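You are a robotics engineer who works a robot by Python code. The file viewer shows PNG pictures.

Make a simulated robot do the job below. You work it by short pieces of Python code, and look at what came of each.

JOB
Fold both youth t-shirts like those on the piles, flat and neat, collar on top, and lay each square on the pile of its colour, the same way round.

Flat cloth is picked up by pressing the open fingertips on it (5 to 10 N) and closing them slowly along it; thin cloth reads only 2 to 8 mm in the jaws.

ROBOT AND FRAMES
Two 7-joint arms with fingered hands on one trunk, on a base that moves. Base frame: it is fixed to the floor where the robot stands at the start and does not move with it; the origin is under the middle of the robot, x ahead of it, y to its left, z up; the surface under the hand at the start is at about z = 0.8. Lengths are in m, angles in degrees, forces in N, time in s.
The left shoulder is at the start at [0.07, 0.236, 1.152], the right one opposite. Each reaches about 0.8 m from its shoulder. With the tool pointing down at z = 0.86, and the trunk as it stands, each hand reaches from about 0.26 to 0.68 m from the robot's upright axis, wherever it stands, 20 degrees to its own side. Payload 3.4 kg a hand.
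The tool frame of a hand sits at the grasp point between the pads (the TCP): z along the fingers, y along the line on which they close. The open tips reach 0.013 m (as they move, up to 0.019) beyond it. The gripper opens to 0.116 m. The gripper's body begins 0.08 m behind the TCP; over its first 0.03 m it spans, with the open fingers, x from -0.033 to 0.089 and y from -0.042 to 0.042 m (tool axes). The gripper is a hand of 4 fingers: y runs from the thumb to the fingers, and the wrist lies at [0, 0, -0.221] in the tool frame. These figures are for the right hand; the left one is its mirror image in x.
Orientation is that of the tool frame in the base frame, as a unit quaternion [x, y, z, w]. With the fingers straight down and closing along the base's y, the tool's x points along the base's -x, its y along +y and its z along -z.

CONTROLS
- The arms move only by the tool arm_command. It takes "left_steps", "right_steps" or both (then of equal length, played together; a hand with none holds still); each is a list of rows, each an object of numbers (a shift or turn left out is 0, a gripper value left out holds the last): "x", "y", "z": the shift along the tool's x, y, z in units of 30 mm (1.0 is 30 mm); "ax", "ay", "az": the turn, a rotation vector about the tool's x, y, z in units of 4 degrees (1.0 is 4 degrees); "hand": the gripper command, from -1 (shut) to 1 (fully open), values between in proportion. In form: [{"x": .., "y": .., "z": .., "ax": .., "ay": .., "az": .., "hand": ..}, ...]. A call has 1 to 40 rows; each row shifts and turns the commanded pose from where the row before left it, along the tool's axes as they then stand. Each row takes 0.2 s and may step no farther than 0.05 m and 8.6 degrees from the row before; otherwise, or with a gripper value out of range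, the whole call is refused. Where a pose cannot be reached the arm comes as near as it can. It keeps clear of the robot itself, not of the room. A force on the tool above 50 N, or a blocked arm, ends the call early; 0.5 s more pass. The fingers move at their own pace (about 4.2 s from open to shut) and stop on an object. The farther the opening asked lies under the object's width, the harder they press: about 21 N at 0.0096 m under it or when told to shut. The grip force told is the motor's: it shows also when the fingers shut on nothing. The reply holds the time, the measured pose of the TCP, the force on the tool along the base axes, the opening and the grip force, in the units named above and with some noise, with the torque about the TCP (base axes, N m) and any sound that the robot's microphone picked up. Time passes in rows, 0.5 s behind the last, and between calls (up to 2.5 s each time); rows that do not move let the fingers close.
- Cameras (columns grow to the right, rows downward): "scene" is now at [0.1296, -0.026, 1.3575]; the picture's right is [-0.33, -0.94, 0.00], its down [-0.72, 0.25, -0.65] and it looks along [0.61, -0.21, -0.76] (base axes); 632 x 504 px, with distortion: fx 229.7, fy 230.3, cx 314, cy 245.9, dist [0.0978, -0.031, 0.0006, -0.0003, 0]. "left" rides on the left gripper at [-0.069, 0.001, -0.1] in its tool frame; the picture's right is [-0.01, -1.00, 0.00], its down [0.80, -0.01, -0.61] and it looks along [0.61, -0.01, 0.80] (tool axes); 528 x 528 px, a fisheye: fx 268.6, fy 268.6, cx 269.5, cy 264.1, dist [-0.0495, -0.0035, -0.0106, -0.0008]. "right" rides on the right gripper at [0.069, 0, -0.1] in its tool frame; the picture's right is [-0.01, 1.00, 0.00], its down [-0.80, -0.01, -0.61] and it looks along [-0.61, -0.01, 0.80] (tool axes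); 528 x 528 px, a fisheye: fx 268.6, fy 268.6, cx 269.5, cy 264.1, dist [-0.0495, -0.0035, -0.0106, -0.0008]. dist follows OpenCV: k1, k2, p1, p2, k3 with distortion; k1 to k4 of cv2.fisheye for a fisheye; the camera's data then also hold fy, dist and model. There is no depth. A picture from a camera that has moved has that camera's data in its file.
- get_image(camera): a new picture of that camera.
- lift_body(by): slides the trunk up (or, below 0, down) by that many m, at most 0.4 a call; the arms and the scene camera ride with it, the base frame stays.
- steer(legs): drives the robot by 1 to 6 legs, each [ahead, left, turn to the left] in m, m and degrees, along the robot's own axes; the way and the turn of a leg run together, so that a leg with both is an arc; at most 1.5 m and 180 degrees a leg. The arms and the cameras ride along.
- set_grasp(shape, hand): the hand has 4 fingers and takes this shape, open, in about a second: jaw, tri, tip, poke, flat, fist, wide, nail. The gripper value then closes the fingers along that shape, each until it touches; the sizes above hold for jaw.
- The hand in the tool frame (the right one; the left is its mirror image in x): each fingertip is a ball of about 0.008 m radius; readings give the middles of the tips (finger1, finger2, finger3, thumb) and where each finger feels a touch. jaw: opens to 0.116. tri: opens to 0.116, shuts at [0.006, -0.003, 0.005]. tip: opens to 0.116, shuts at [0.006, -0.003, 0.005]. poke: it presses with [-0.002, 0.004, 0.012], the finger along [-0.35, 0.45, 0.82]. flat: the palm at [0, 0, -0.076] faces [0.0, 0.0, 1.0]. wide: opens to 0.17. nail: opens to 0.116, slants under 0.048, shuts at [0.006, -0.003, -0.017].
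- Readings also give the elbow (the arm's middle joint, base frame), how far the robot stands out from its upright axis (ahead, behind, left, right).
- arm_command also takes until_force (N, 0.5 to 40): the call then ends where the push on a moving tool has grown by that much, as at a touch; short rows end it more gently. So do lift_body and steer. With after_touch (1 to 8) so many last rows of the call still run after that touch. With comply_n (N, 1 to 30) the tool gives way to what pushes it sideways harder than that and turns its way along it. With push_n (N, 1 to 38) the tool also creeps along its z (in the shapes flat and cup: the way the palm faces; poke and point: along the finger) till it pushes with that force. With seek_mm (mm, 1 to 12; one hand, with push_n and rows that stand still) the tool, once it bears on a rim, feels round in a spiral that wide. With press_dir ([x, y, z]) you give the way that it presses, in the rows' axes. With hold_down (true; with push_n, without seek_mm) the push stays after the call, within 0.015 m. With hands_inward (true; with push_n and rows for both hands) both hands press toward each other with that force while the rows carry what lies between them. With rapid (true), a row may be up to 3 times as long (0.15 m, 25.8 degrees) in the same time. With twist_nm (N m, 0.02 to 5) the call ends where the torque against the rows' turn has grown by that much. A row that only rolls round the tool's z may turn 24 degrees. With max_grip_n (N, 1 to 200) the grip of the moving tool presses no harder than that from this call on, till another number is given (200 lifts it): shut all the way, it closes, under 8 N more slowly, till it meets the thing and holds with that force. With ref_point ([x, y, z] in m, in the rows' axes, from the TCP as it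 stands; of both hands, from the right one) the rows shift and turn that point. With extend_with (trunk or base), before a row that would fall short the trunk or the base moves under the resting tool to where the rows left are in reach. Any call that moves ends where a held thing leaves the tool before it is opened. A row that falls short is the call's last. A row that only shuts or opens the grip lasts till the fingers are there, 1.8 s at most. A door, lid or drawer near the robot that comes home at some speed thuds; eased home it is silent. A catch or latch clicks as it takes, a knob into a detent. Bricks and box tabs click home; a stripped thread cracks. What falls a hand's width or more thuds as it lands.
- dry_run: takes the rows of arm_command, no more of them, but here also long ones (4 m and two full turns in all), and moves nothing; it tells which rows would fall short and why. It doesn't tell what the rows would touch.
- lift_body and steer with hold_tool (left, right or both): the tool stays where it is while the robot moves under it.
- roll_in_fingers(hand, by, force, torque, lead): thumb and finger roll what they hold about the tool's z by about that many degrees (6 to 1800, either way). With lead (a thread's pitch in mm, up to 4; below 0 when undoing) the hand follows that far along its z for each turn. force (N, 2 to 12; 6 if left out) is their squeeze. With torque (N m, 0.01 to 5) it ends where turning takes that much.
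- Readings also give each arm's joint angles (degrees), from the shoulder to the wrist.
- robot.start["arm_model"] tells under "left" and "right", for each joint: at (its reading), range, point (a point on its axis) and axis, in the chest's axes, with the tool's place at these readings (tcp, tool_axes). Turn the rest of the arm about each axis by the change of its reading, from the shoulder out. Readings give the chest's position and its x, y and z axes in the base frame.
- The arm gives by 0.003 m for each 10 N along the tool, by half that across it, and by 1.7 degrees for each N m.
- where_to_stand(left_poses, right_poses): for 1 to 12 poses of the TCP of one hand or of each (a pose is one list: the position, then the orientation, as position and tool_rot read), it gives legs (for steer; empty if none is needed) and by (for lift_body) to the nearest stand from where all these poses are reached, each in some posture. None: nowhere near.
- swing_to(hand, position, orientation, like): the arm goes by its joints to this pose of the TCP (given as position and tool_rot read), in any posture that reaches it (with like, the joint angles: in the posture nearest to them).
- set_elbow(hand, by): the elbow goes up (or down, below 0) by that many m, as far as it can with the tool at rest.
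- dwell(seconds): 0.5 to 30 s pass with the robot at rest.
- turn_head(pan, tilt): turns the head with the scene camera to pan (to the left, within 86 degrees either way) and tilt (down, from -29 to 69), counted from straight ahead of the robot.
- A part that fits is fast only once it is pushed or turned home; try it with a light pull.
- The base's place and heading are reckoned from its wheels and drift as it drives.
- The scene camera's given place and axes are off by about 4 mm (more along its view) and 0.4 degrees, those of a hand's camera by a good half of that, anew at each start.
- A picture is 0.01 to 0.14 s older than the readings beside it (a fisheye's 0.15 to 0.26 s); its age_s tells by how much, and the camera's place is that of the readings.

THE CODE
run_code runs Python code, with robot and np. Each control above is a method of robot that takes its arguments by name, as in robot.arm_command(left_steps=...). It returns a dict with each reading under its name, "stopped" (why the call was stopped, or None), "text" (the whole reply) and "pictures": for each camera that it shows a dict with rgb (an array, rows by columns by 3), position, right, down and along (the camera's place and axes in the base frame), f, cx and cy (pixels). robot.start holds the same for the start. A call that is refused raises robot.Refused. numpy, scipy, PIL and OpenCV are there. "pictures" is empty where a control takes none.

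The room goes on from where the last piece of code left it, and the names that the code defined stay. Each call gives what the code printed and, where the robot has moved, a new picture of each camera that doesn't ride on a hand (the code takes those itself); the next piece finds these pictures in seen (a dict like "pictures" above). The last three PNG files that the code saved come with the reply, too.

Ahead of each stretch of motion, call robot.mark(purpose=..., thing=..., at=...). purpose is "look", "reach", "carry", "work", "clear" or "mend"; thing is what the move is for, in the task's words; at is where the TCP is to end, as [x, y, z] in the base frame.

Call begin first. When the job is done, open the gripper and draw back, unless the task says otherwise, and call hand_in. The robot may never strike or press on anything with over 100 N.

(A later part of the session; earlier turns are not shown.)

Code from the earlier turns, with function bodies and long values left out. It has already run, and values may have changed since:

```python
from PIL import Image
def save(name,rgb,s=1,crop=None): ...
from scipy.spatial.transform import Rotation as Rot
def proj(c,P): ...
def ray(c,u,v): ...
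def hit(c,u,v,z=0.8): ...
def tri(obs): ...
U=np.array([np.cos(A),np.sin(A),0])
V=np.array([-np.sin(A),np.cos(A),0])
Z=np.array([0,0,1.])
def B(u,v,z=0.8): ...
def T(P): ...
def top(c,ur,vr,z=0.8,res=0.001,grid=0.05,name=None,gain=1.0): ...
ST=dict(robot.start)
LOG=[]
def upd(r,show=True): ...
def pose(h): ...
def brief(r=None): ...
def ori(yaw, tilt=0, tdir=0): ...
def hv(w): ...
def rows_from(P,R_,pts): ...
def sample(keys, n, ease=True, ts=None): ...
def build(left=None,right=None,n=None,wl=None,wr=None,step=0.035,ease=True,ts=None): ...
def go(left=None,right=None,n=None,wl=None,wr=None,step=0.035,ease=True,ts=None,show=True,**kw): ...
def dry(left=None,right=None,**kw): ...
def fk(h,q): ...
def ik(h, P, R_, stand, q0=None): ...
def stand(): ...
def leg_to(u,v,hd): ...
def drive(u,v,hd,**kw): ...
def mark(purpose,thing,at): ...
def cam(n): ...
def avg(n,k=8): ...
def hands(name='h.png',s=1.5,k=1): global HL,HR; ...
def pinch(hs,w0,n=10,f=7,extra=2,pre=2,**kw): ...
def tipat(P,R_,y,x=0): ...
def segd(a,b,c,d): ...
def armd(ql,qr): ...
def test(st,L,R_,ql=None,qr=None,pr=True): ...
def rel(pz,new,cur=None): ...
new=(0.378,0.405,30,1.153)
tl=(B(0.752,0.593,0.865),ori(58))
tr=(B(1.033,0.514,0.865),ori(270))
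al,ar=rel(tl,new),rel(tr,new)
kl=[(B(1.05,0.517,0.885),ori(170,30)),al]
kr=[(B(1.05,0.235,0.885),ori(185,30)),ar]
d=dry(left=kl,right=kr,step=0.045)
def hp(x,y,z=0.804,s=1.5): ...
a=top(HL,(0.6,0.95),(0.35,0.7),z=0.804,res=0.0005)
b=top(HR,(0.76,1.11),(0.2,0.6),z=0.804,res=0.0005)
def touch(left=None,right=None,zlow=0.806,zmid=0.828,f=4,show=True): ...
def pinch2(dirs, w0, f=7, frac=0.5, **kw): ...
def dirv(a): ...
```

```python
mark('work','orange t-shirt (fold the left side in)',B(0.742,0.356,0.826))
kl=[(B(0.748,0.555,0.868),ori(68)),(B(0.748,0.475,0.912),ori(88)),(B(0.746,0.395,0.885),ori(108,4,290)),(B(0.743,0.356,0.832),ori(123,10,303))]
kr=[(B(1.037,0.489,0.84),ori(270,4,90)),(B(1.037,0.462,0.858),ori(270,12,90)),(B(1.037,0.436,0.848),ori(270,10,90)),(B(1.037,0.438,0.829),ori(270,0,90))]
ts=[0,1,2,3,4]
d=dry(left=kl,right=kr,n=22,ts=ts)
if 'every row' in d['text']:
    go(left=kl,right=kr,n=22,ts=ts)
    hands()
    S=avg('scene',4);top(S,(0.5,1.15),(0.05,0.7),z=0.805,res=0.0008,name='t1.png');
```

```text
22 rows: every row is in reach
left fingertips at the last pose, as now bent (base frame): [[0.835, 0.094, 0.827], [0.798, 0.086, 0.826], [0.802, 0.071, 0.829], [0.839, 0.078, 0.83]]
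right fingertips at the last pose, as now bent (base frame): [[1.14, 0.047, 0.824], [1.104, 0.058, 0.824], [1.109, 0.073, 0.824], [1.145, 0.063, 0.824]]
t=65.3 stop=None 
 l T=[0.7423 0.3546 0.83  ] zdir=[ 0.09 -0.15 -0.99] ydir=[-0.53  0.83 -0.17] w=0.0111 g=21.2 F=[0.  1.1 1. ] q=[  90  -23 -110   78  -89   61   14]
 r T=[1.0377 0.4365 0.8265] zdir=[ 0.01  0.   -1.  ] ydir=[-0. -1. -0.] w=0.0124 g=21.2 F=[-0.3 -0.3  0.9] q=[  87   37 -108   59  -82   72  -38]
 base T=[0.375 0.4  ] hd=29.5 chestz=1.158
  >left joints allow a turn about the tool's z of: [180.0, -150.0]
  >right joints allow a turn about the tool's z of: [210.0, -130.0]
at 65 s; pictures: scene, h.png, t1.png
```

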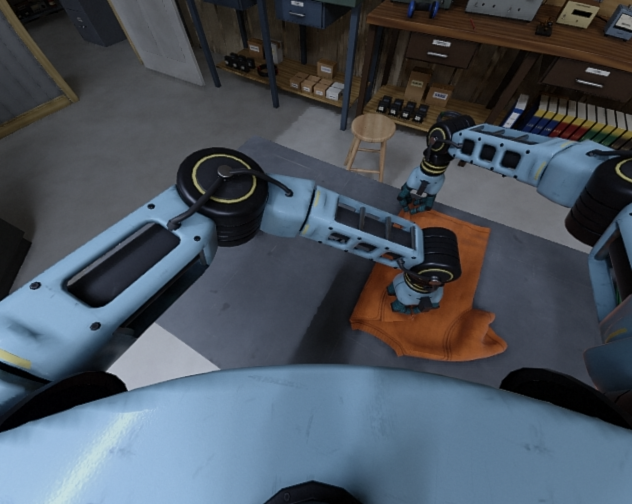

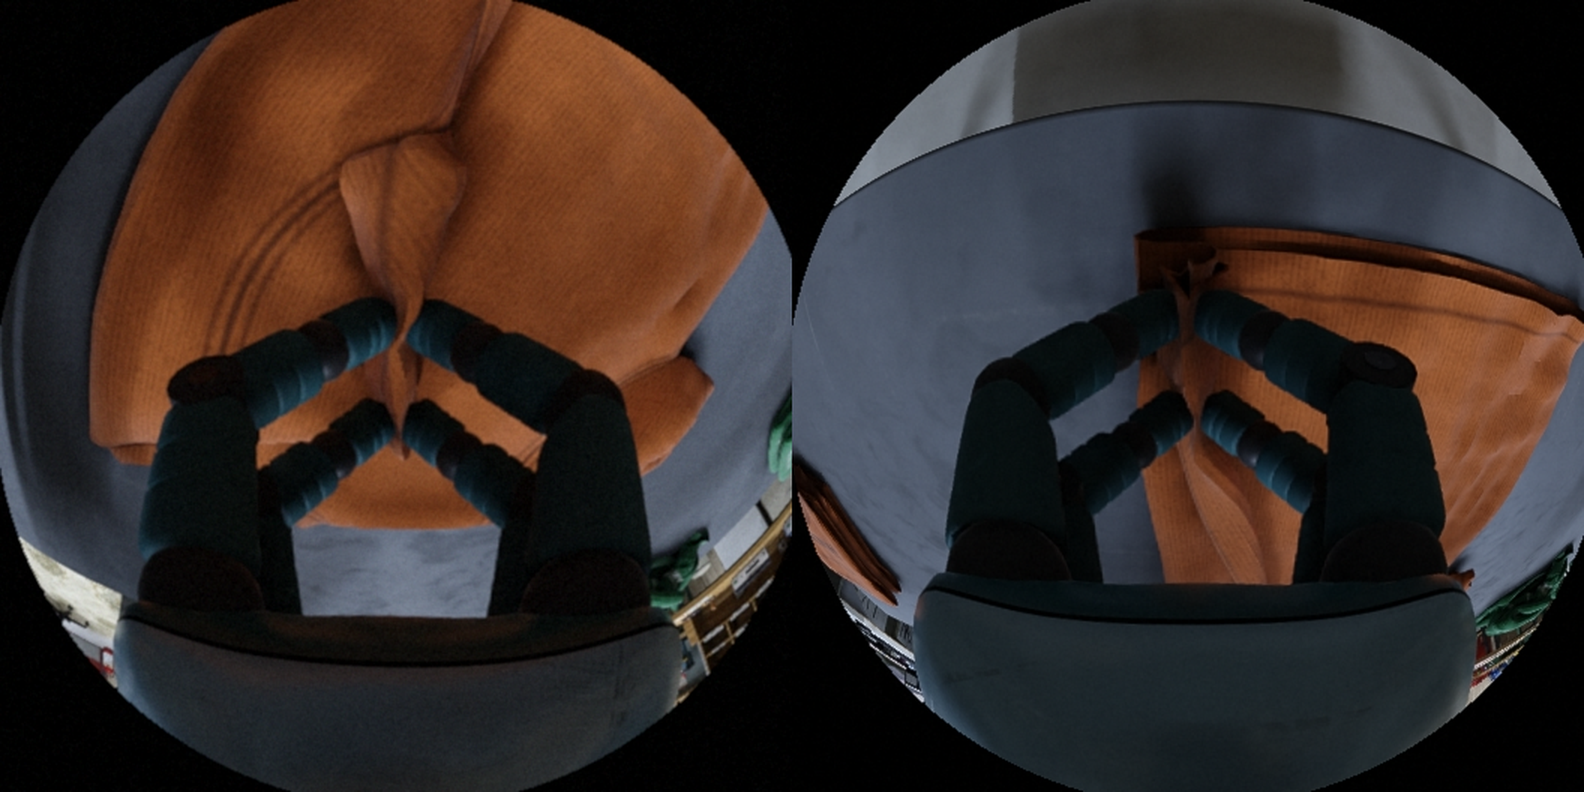

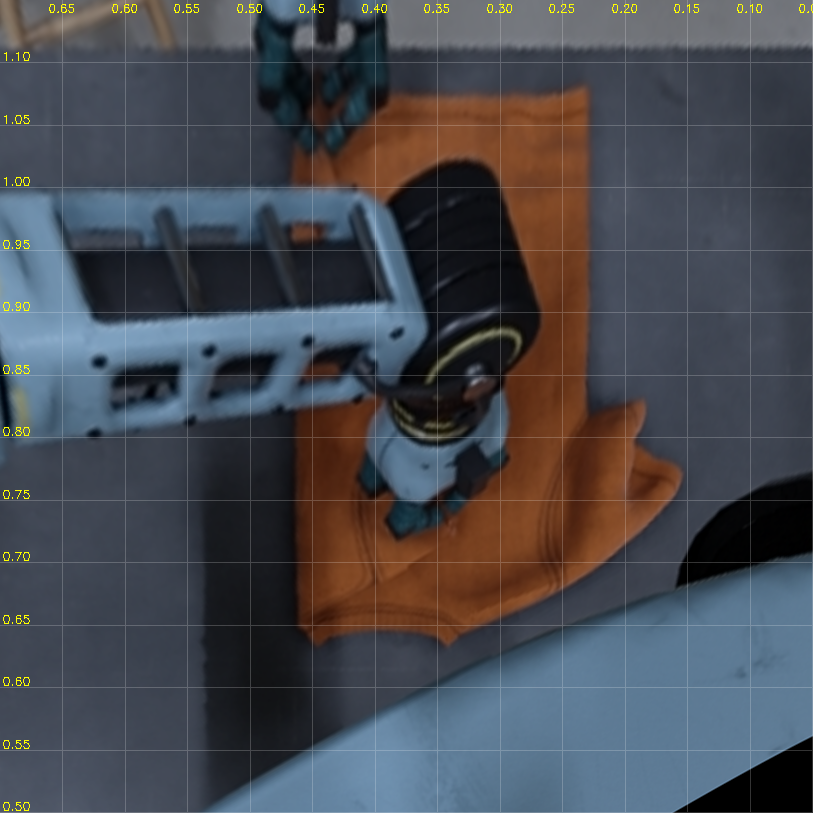

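```python
print('fold hem',hp(1135,240,0.808),'fold mid',hp(1165,570,0.808),'fold L',hp(200,50,0.81),hp(110,250,0.81),hp(92,430,0.81))
a=top(HL,(0.6,0.95),(0.15,0.55),z=0.806,res=0.0005);b=top(HR,(0.76,1.11),(0.15,0.55),z=0.806,res=0.0005)
Image.fromarray(np.hstack([a[:700],b[:700]])).save('t1.png')
```

```text
fold hem [1.0765 0.4547 0.808 ] fold mid [0.883  0.4573 0.808 ] fold L [0.8055 0.4629 0.81  ] [0.7338 0.4602 0.81  ] [0.6491 0.4563 0.81  ]
at 65 s; pictures: t1.png
```

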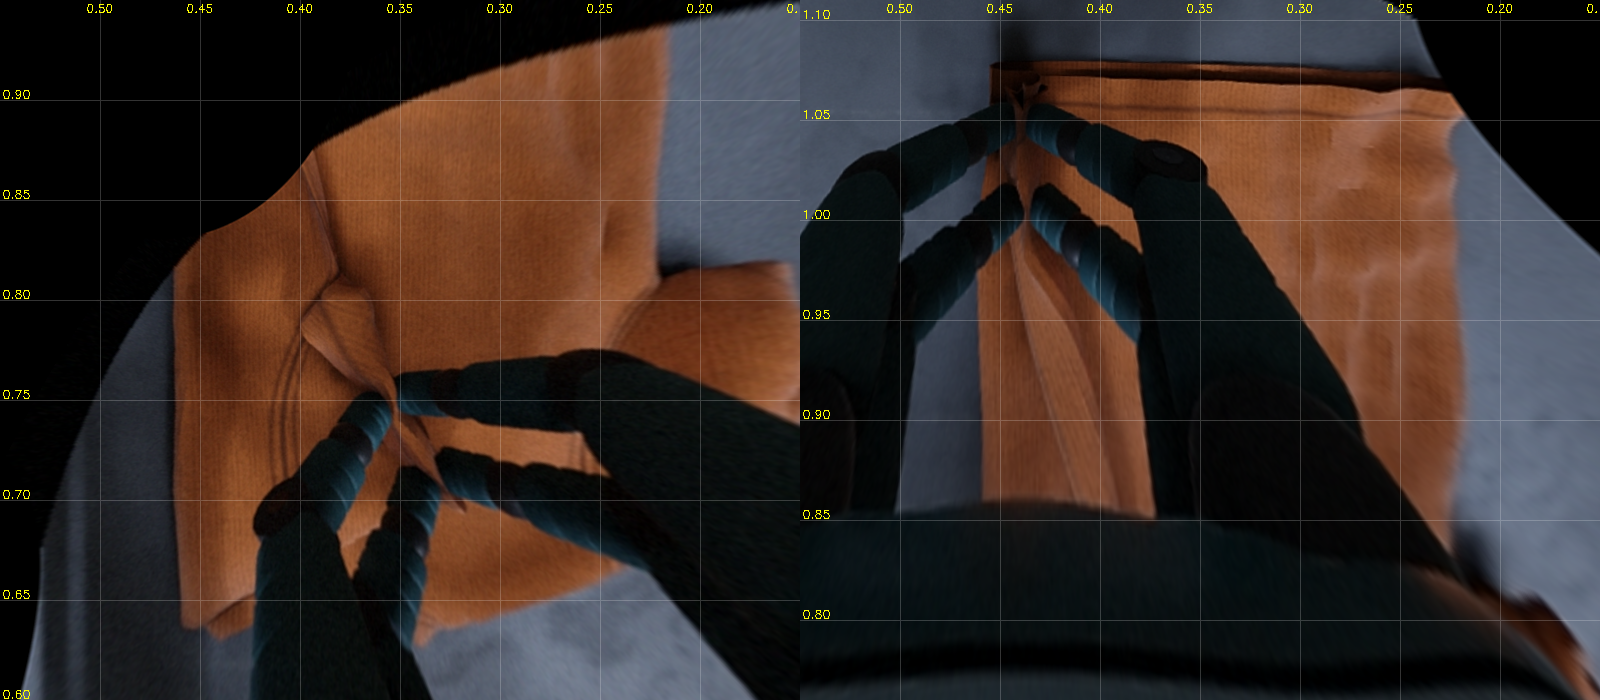

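```python
mark('work','orange t-shirt (set the left fold)',B(0.743,0.381,0.829))
kl=[(B(0.745,0.385,0.868),ori(114,6,295)),(B(0.746,0.43,0.885),ori(104,3,290)),(B(0.744,0.40,0.857),ori(116,7,298)),(B(0.743,0.381,0.831),ori(123,10,303))]
kr=[(B(1.037,0.448,0.836),ori(270)),(B(1.037,0.468,0.838),ori(270)),(B(1.037,0.466,0.832),ori(270)),(B(1.037,0.462,0.827),ori(270))]
go(left=kl,right=kr,n=14,ts=[0,1,2,3,4])
hands()
def both(ur=(0.6,1.11),vr=(0.15,0.55),z=0.806,res=0.0007,name='t1.png',sc=True):
    global S
    ims=[top(HL,ur,vr,z=z,res=res),top(HR,ur,vr,z=z,res=res)]
    if sc: S=avg('scene',4);ims.append(top(S,ur,vr,z=z,res=res))
    Image.fromarray(np.hstack(ims)).save(name)
both()
```

```text
t=68.7 stop=None 
 l T=[0.7431 0.3814 0.8309] zdir=[ 0.1  -0.14 -0.98] ydir=[-0.54  0.82 -0.17] w=0.0111 g=20.9 F=[0.1 0.7 0.4] q=[  90  -18 -110   83  -90   60   15]
 r T=[1.0365 0.4622 0.8265] zdir=[-0.01 -0.   -1.  ] ydir=[-0. -1.  0.] w=0.0124 g=20.6 F=[ 0.9 -0.2  0.3] q=[  86   31 -107   54  -81   73  -38]
 base T=[0.375 0.4  ] hd=29.5 chestz=1.158
  >left joints allow a turn about the tool's z of: [180.0, -150.0]
  >right joints allow a turn about the tool's z of: [210.0, -130.0]
at 69 s; pictures: scene, h.png, t1.png
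```

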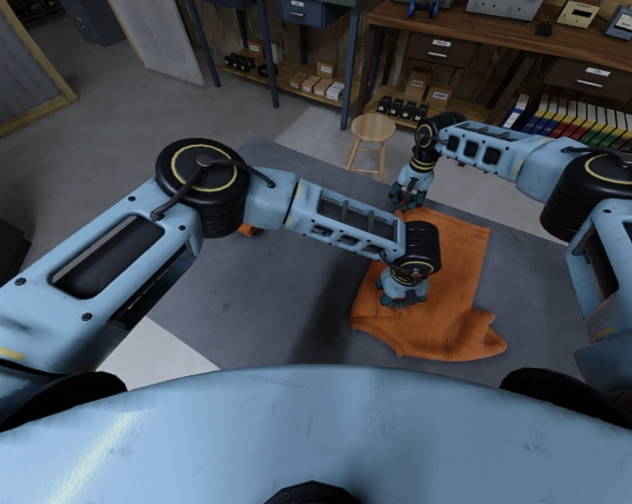

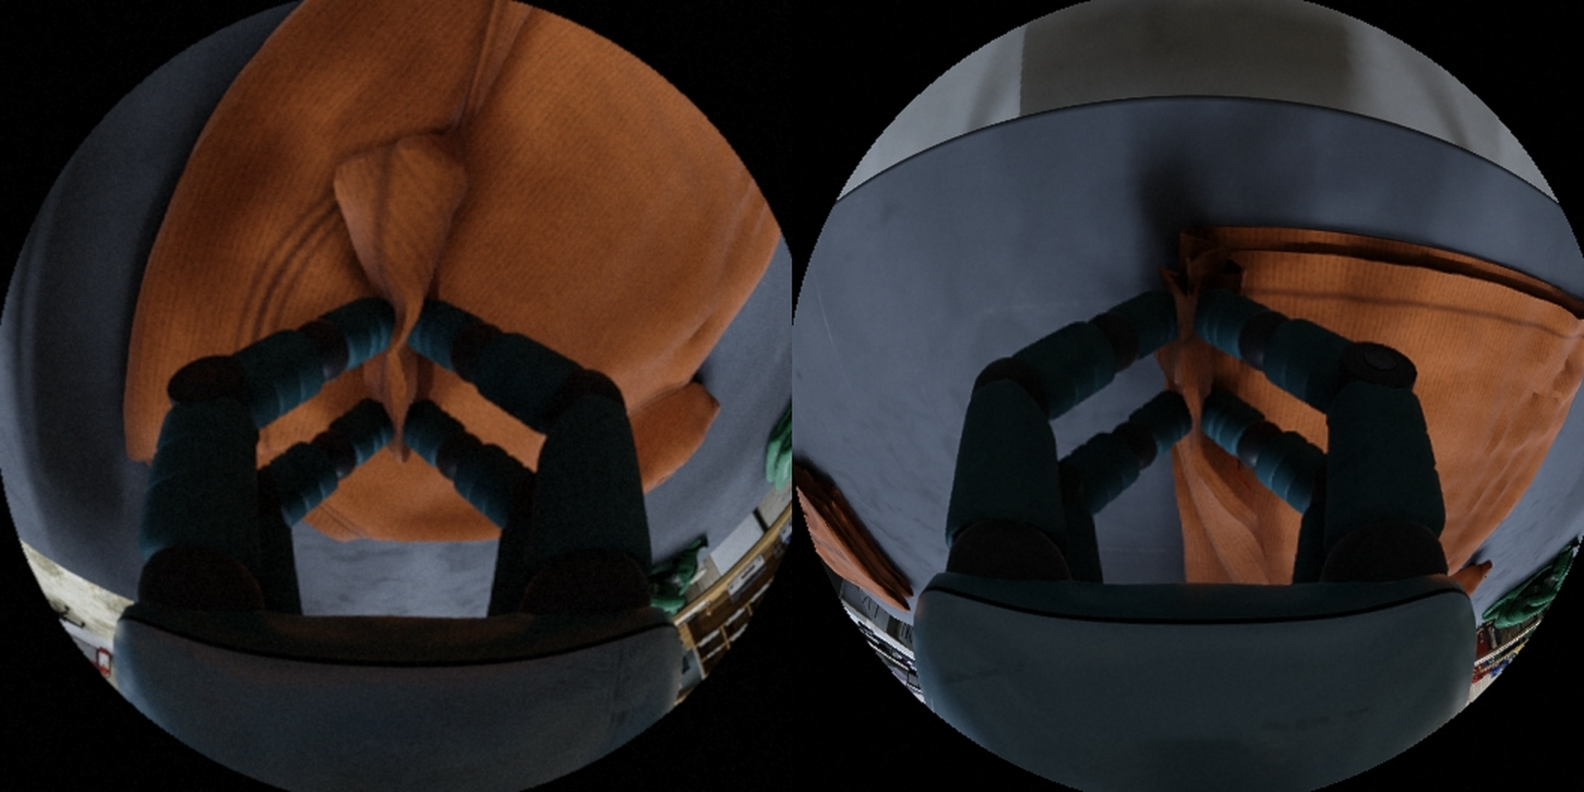

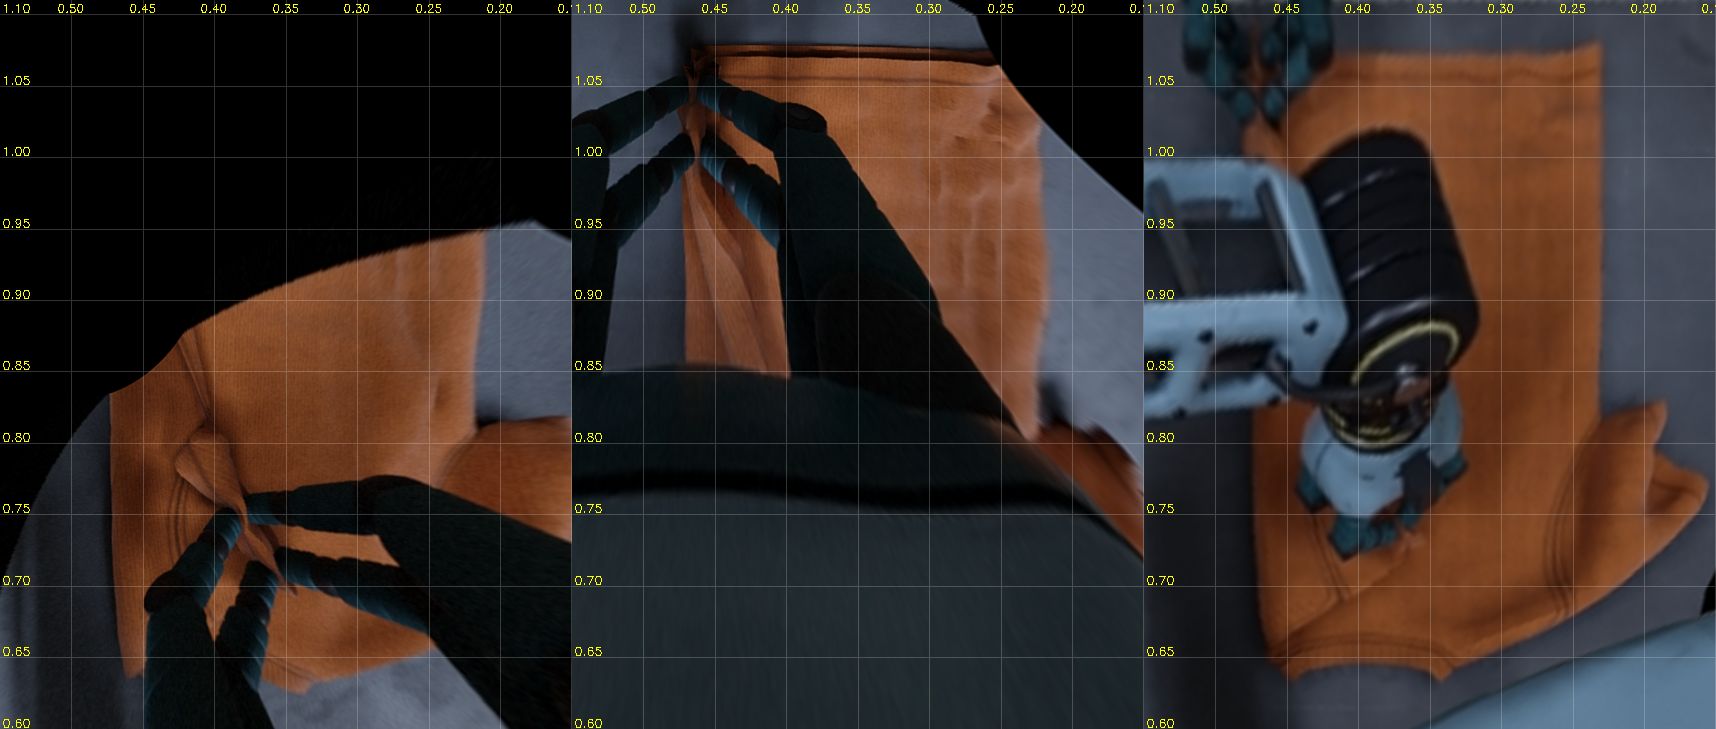

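```python
mark('work','orange t-shirt (let go and stroke the flap flat)',B(0.78,0.32,0.835))
p0=B(0.7385,0.3885,0);dl=dirv(303)
kl=[tipat(p0+0.8235*Z,ori(123,12,303),0.023),tipat(p0+0.02*dl+0.8215*Z,ori(123,17,303),0.023),tipat(p0+0.055*dl+0.8205*Z,ori(123,25,303),0.023)]
kr=[tipat(B(1.0365,0.470,0.822),ori(270,3,270),-0.023),tipat(B(1.0365,0.445,0.821),ori(270,6,270),-0.023),tipat(B(1.0365,0.400,0.8195),ori(270,8,270),-0.023)]
ts=[0,6,9,14]
d=dry(left=kl,right=kr,n=14,ts=ts,ease=False)
if 'every row' in d['text']:
    go(left=kl,right=kr,n=14,ts=ts,ease=False,wl=0.03,wr=0.03)
    hands();both()
```

```text
14 rows: every row is in reach
left fingertips at the last pose, as now bent (base frame): [[0.86, 0.053, 0.83], [0.823, 0.045, 0.829], [0.826, 0.031, 0.836], [0.863, 0.039, 0.837]]
right fingertips at the last pose, as now bent (base frame): [[1.12, -0.008, 0.827], [1.083, 0.003, 0.827], [1.089, 0.018, 0.825], [1.124, 0.007, 0.824]]
t=72.1 stop=None 
 l T=[0.7782 0.3265 0.8346] zdir=[ 0.23 -0.36 -0.91] ydir=[-0.49  0.76 -0.42] w=0.0311 g=0.1 F=[-0.7  1.7  1. ] q=[  86  -19 -109   79  -98   47   16]
 r T=[1.0366 0.3773 0.8272] zdir=[ 0.   -0.14 -0.99] ydir=[-0.   -0.99  0.14] w=0.0284 g=0.1 F=[0.  0.5 0.1] q=[  89   42 -111   64  -86   77  -38]
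 base T=[0.375 0.4  ] hd=29.5 chestz=1.158
  >left joints allow a turn about the tool's z of: [180.0, -160.0]
  >right joints allow a turn about the tool's z of: [210.0, -130.0]
at 72 s; pictures: scene, h.png, t1.png
```

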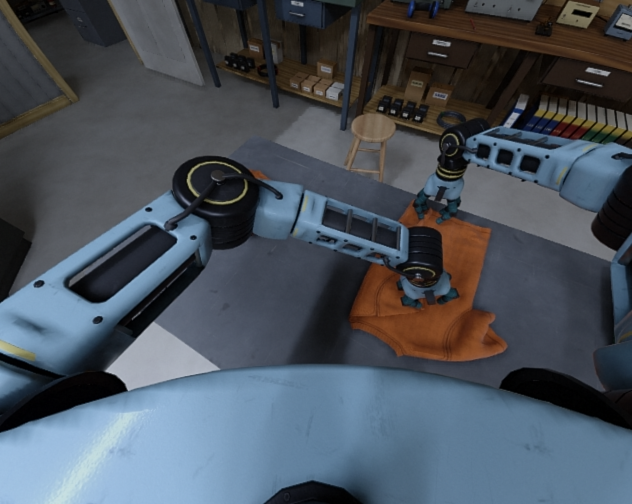

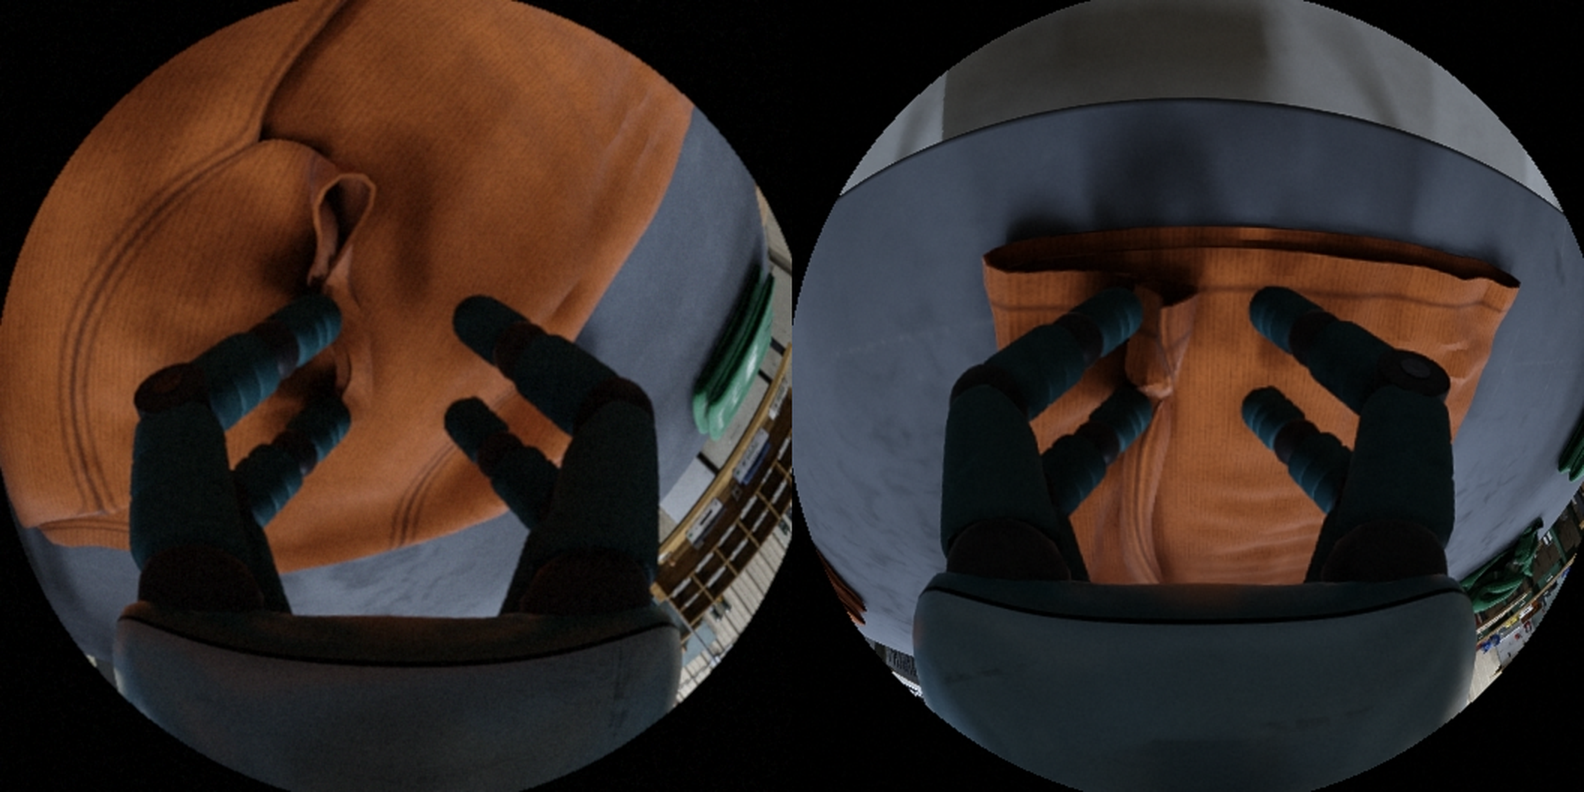

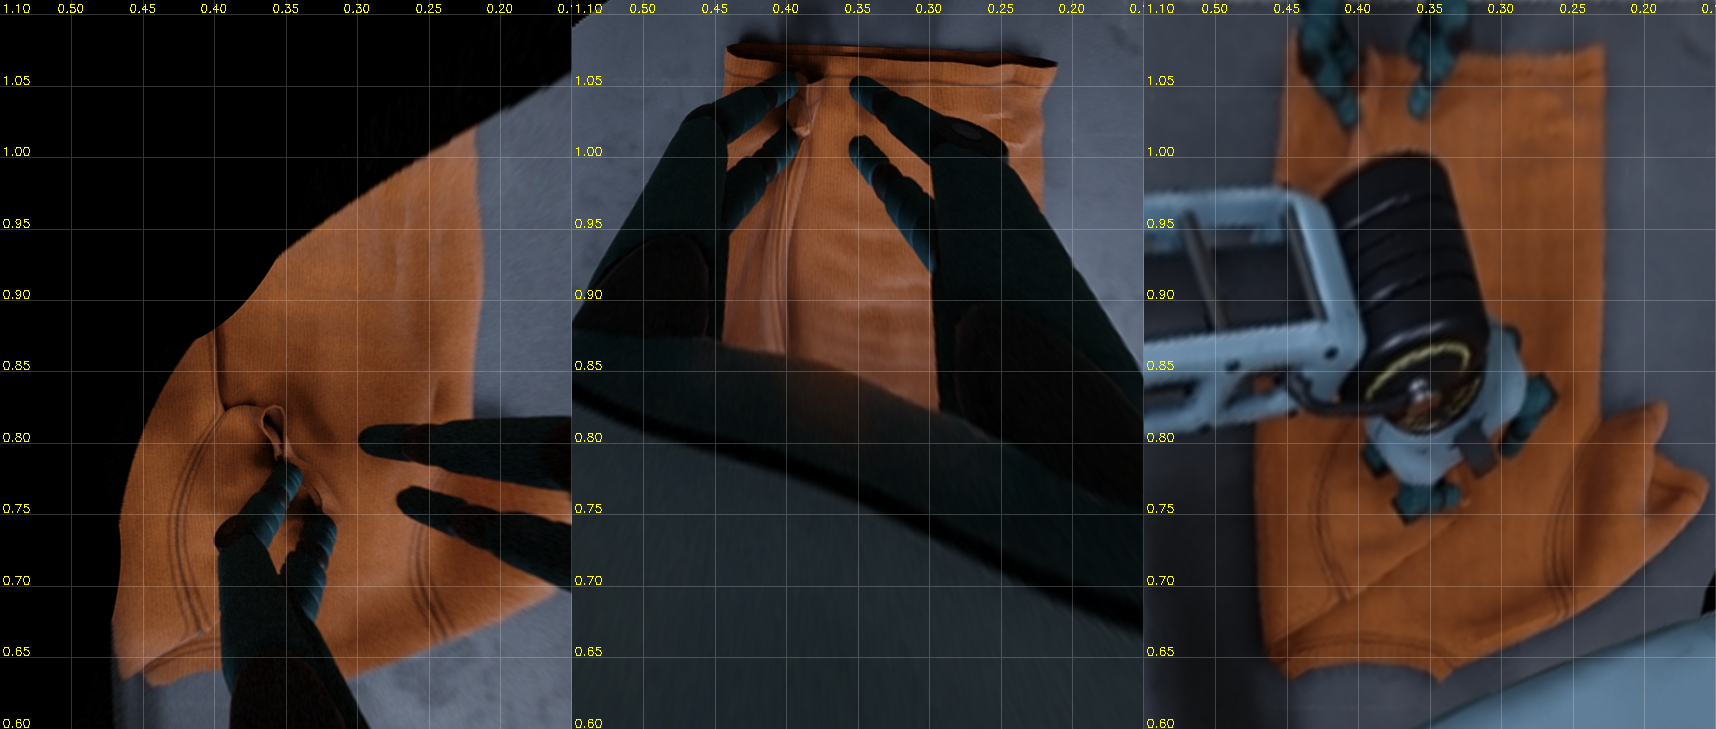

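```python
hands(k=6)
a=Image.fromarray(HL['rgb']).crop((130,60,330,320)).resize((800,1040),Image.BICUBIC);b=Image.fromarray(HR['rgb']).crop((110,130,310,390)).resize((800,1040),Image.BICUBIC)
Image.fromarray(np.clip(np.hstack([a,b])*1.7,0,255).astype(np.uint8)).save('a.png')
print(LOG[-1])
```

```text
t: 72.1
left_position: [0.8428, 0.0436, 0.8346]
left_tool_rot: [-0.111, 0.97, -0.216, 0.026]
left_contact_force: [-0.1, 1.8, 1.0]
left_ft_torque: [-0.21, 0.04, -0.02]
left_gripper_width: 0.0311
left_grip_force: 0.1
left_shape: jaw
left_fingertips: [[-0.0195, 0.0242, 0.0056], [0.019, 0.0226, 0.0049], [0.0195, -0.023, 0.0034], [-0.0188, -0.0226, 0.0055]]
left_joint angles: [86.1, -19.2, -109.3, 79.3, -97.7, 47.2, 15.9]
left_elbow: [0.784, 0.424, 1.132]
right_position: [1.1031, 0.0039, 0.8272]
right_tool_rot: [0.983, -0.172, -0.012, 0.07]
right_contact_force: [0.2, 0.5, 0.1]
right_ft_torque: [-0.04, 0.03, 0.01]
right_gripper_width: 0.0284
right_grip_force: 0.1
right_shape: jaw
right_fingertips: [[0.0199, 0.0241, 0.0045], [-0.0188, 0.0228, 0.0051], [-0.0195, -0.0223, 0.0051], [0.0184, -0.0235, 0.0058]]
right_joint angles: [89.2, 41.5, -110.9, 64.1, -86.2, 76.9, -37.5]
right_elbow: [0.849, -0.09, 1.145]
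left joints allow a turn about the tool's z of: [180.0, -160.0]
right joints allow a turn about the tool's z of: [210.0, -130.0]
trunk travel left (down, up): [-0.662, 0.278]
robot x, y, heading: [0.4888, 0.2494, 9.7]
stands out: [0.66, 0.26, 0.3, 0.47]
chest position: [0.4959, 0.2481, 1.1583]
chest axes: [[0.9847, 0.1744, -0.003], [-0.1744, 0.9847, 0.0017], [0.0033, -0.0012, 1.0]]
head pan, tilt: [-0.1, 57.9]
at 72 s; pictures: h.png, a.png
```

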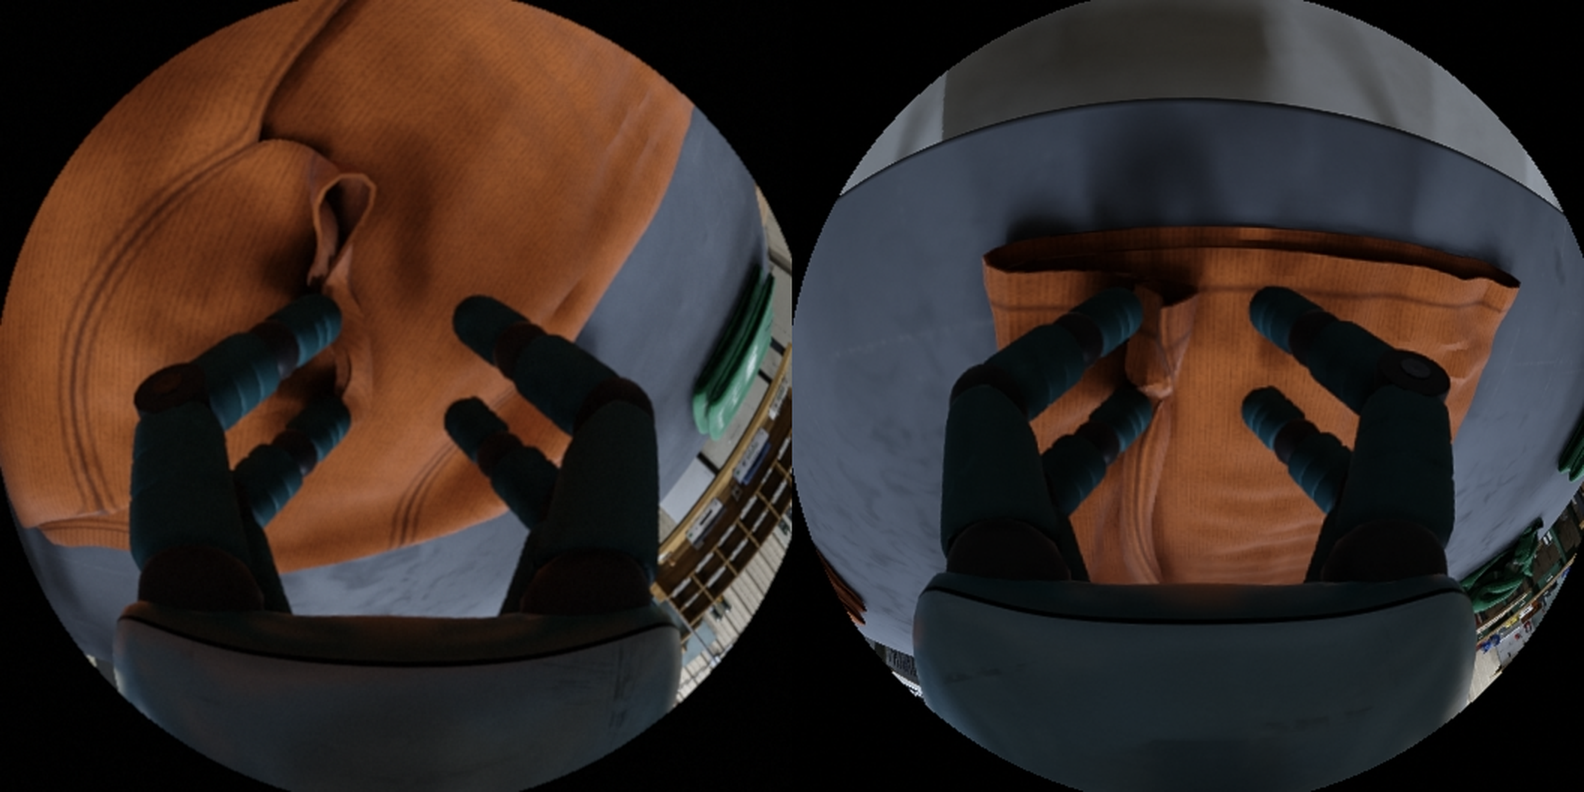

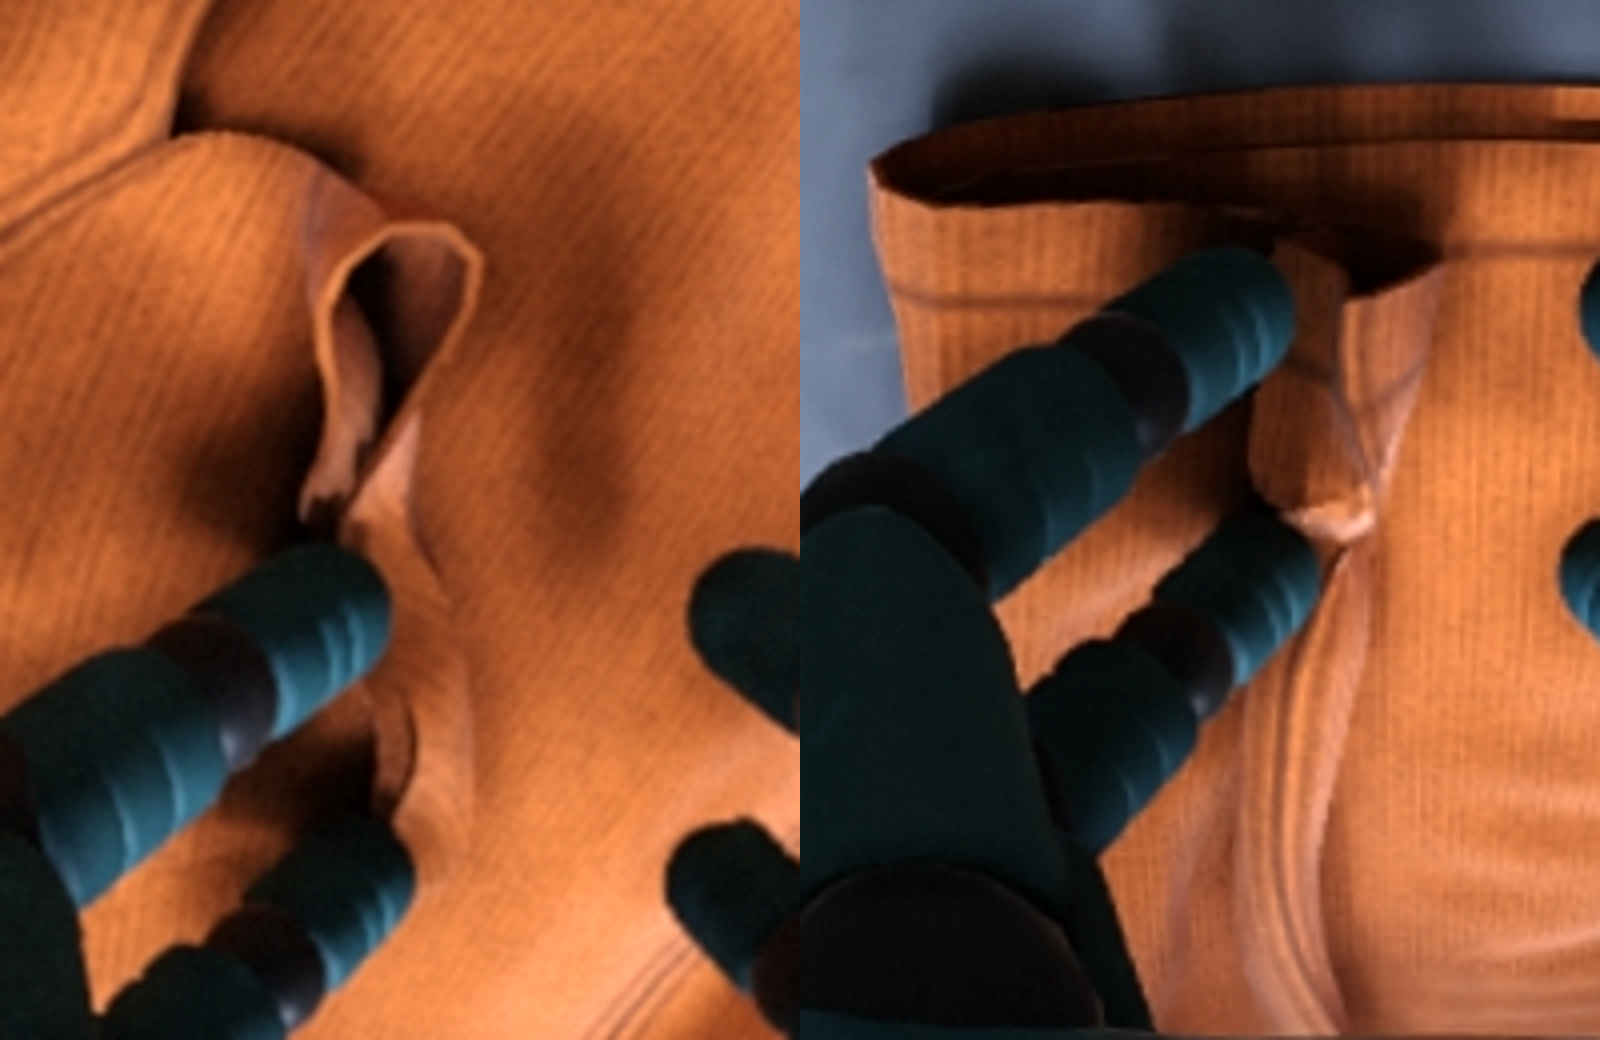

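```python
mark('clear','orange t-shirt left flap',B(1.0365,0.39,0.88))
Pl,Rl=pose('left');Pr,Rr=pose('right')
go(left=[(Pl-0.008*dl+0.015*Z,Rl),(Pl-0.015*dl+0.055*Z,ori(123,15,303))],right=[(Pr+0.008*V+0.015*Z,Rr),(Pr+0.018*V+0.055*Z,ori(270))],n=6)
hands(k=3);both()
```

```text
t=74.1 stop=None 
 l T=[0.7707 0.3388 0.8898] zdir=[ 0.14 -0.22 -0.97] ydir=[-0.52  0.81 -0.26] w=0.0311 g=0.0 F=[-0.3  0.5 -0.1] q=[  93  -22 -102   77  -87   63   12]
 r T=[1.0369 0.3954 0.8829] zdir=[-0. -0. -1.] ydir=[ 0. -1.  0.] w=0.0284 g=0.2 F=[ 0.3 -0.5 -0.5] q=[  94   47 -106   70  -83   78  -38]
 base T=[0.375 0.4  ] hd=29.5 chestz=1.158
  >left joints allow a turn about the tool's z of: [180.0, -160.0]
  >right joints allow a turn about the tool's z of: [210.0, -130.0]
at 74 s; pictures: scene, h.png, t1.png
```

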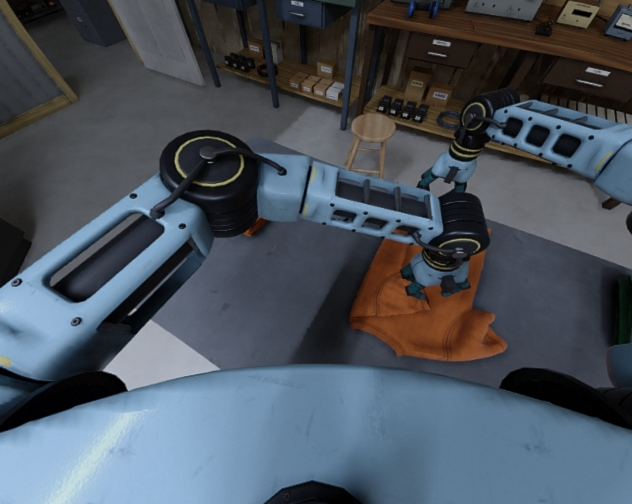

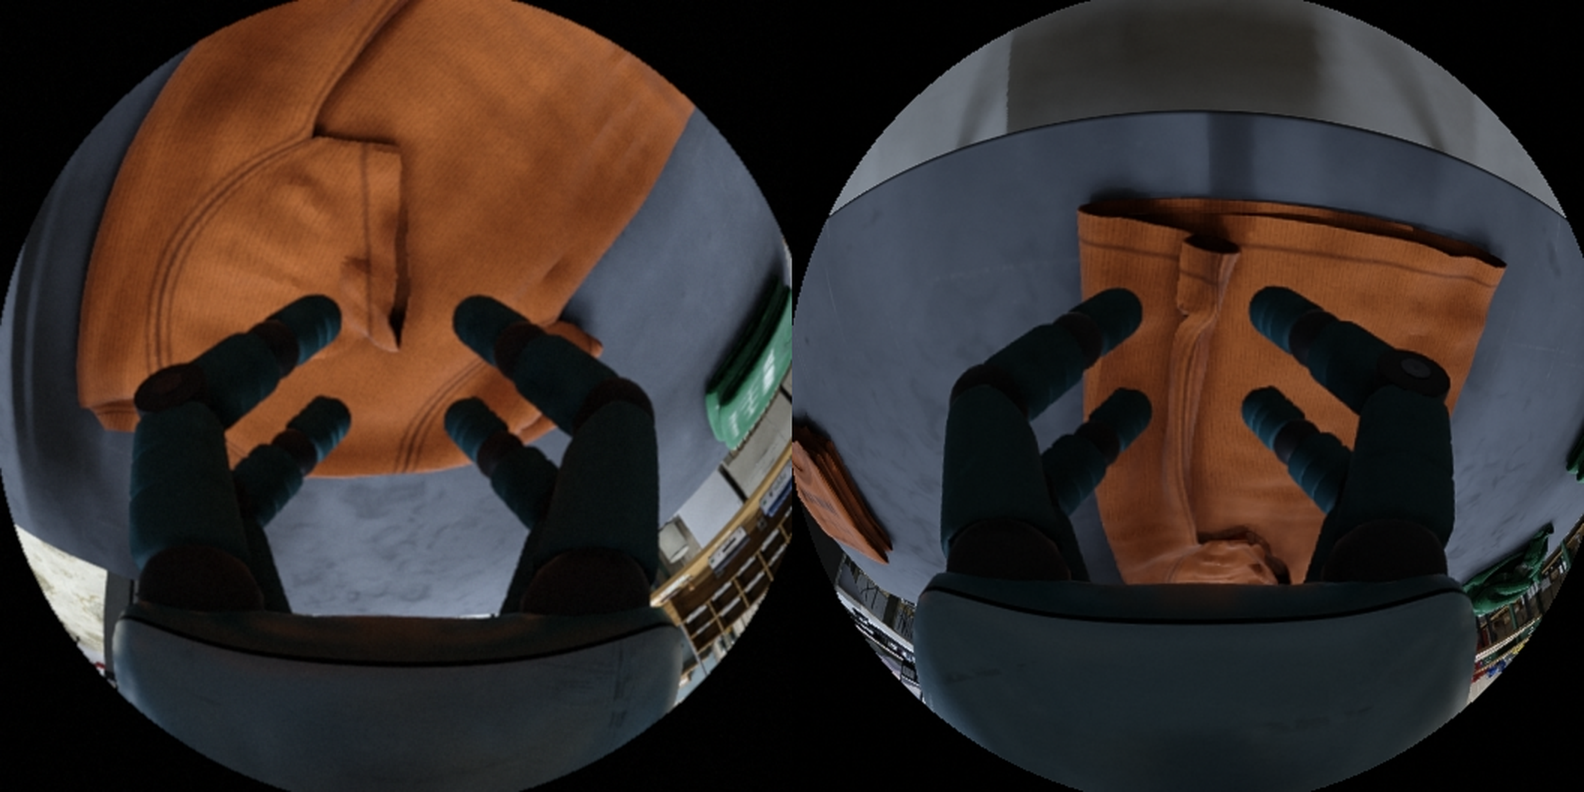

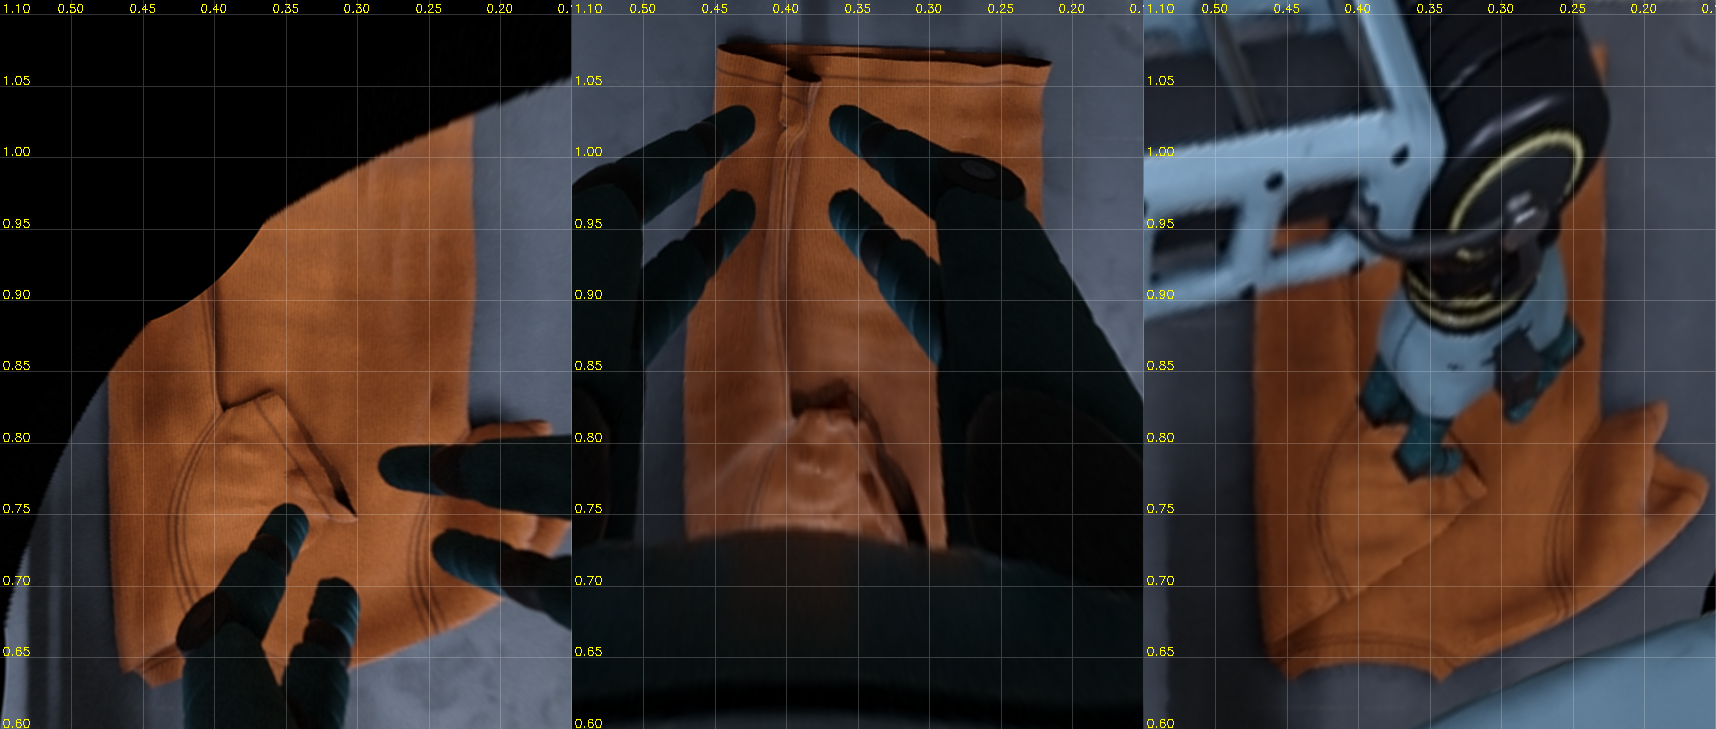

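```python
hands(k=10)
b=Image.fromarray(HR['rgb']).crop((170,115,330,275)).resize((1120,1120),Image.BICUBIC)
Image.fromarray(np.clip(np.asarray(b)*1.7,0,255).astype(np.uint8)).save('a.png')
```

```text
at 74 s; pictures: h.png, a.png
```

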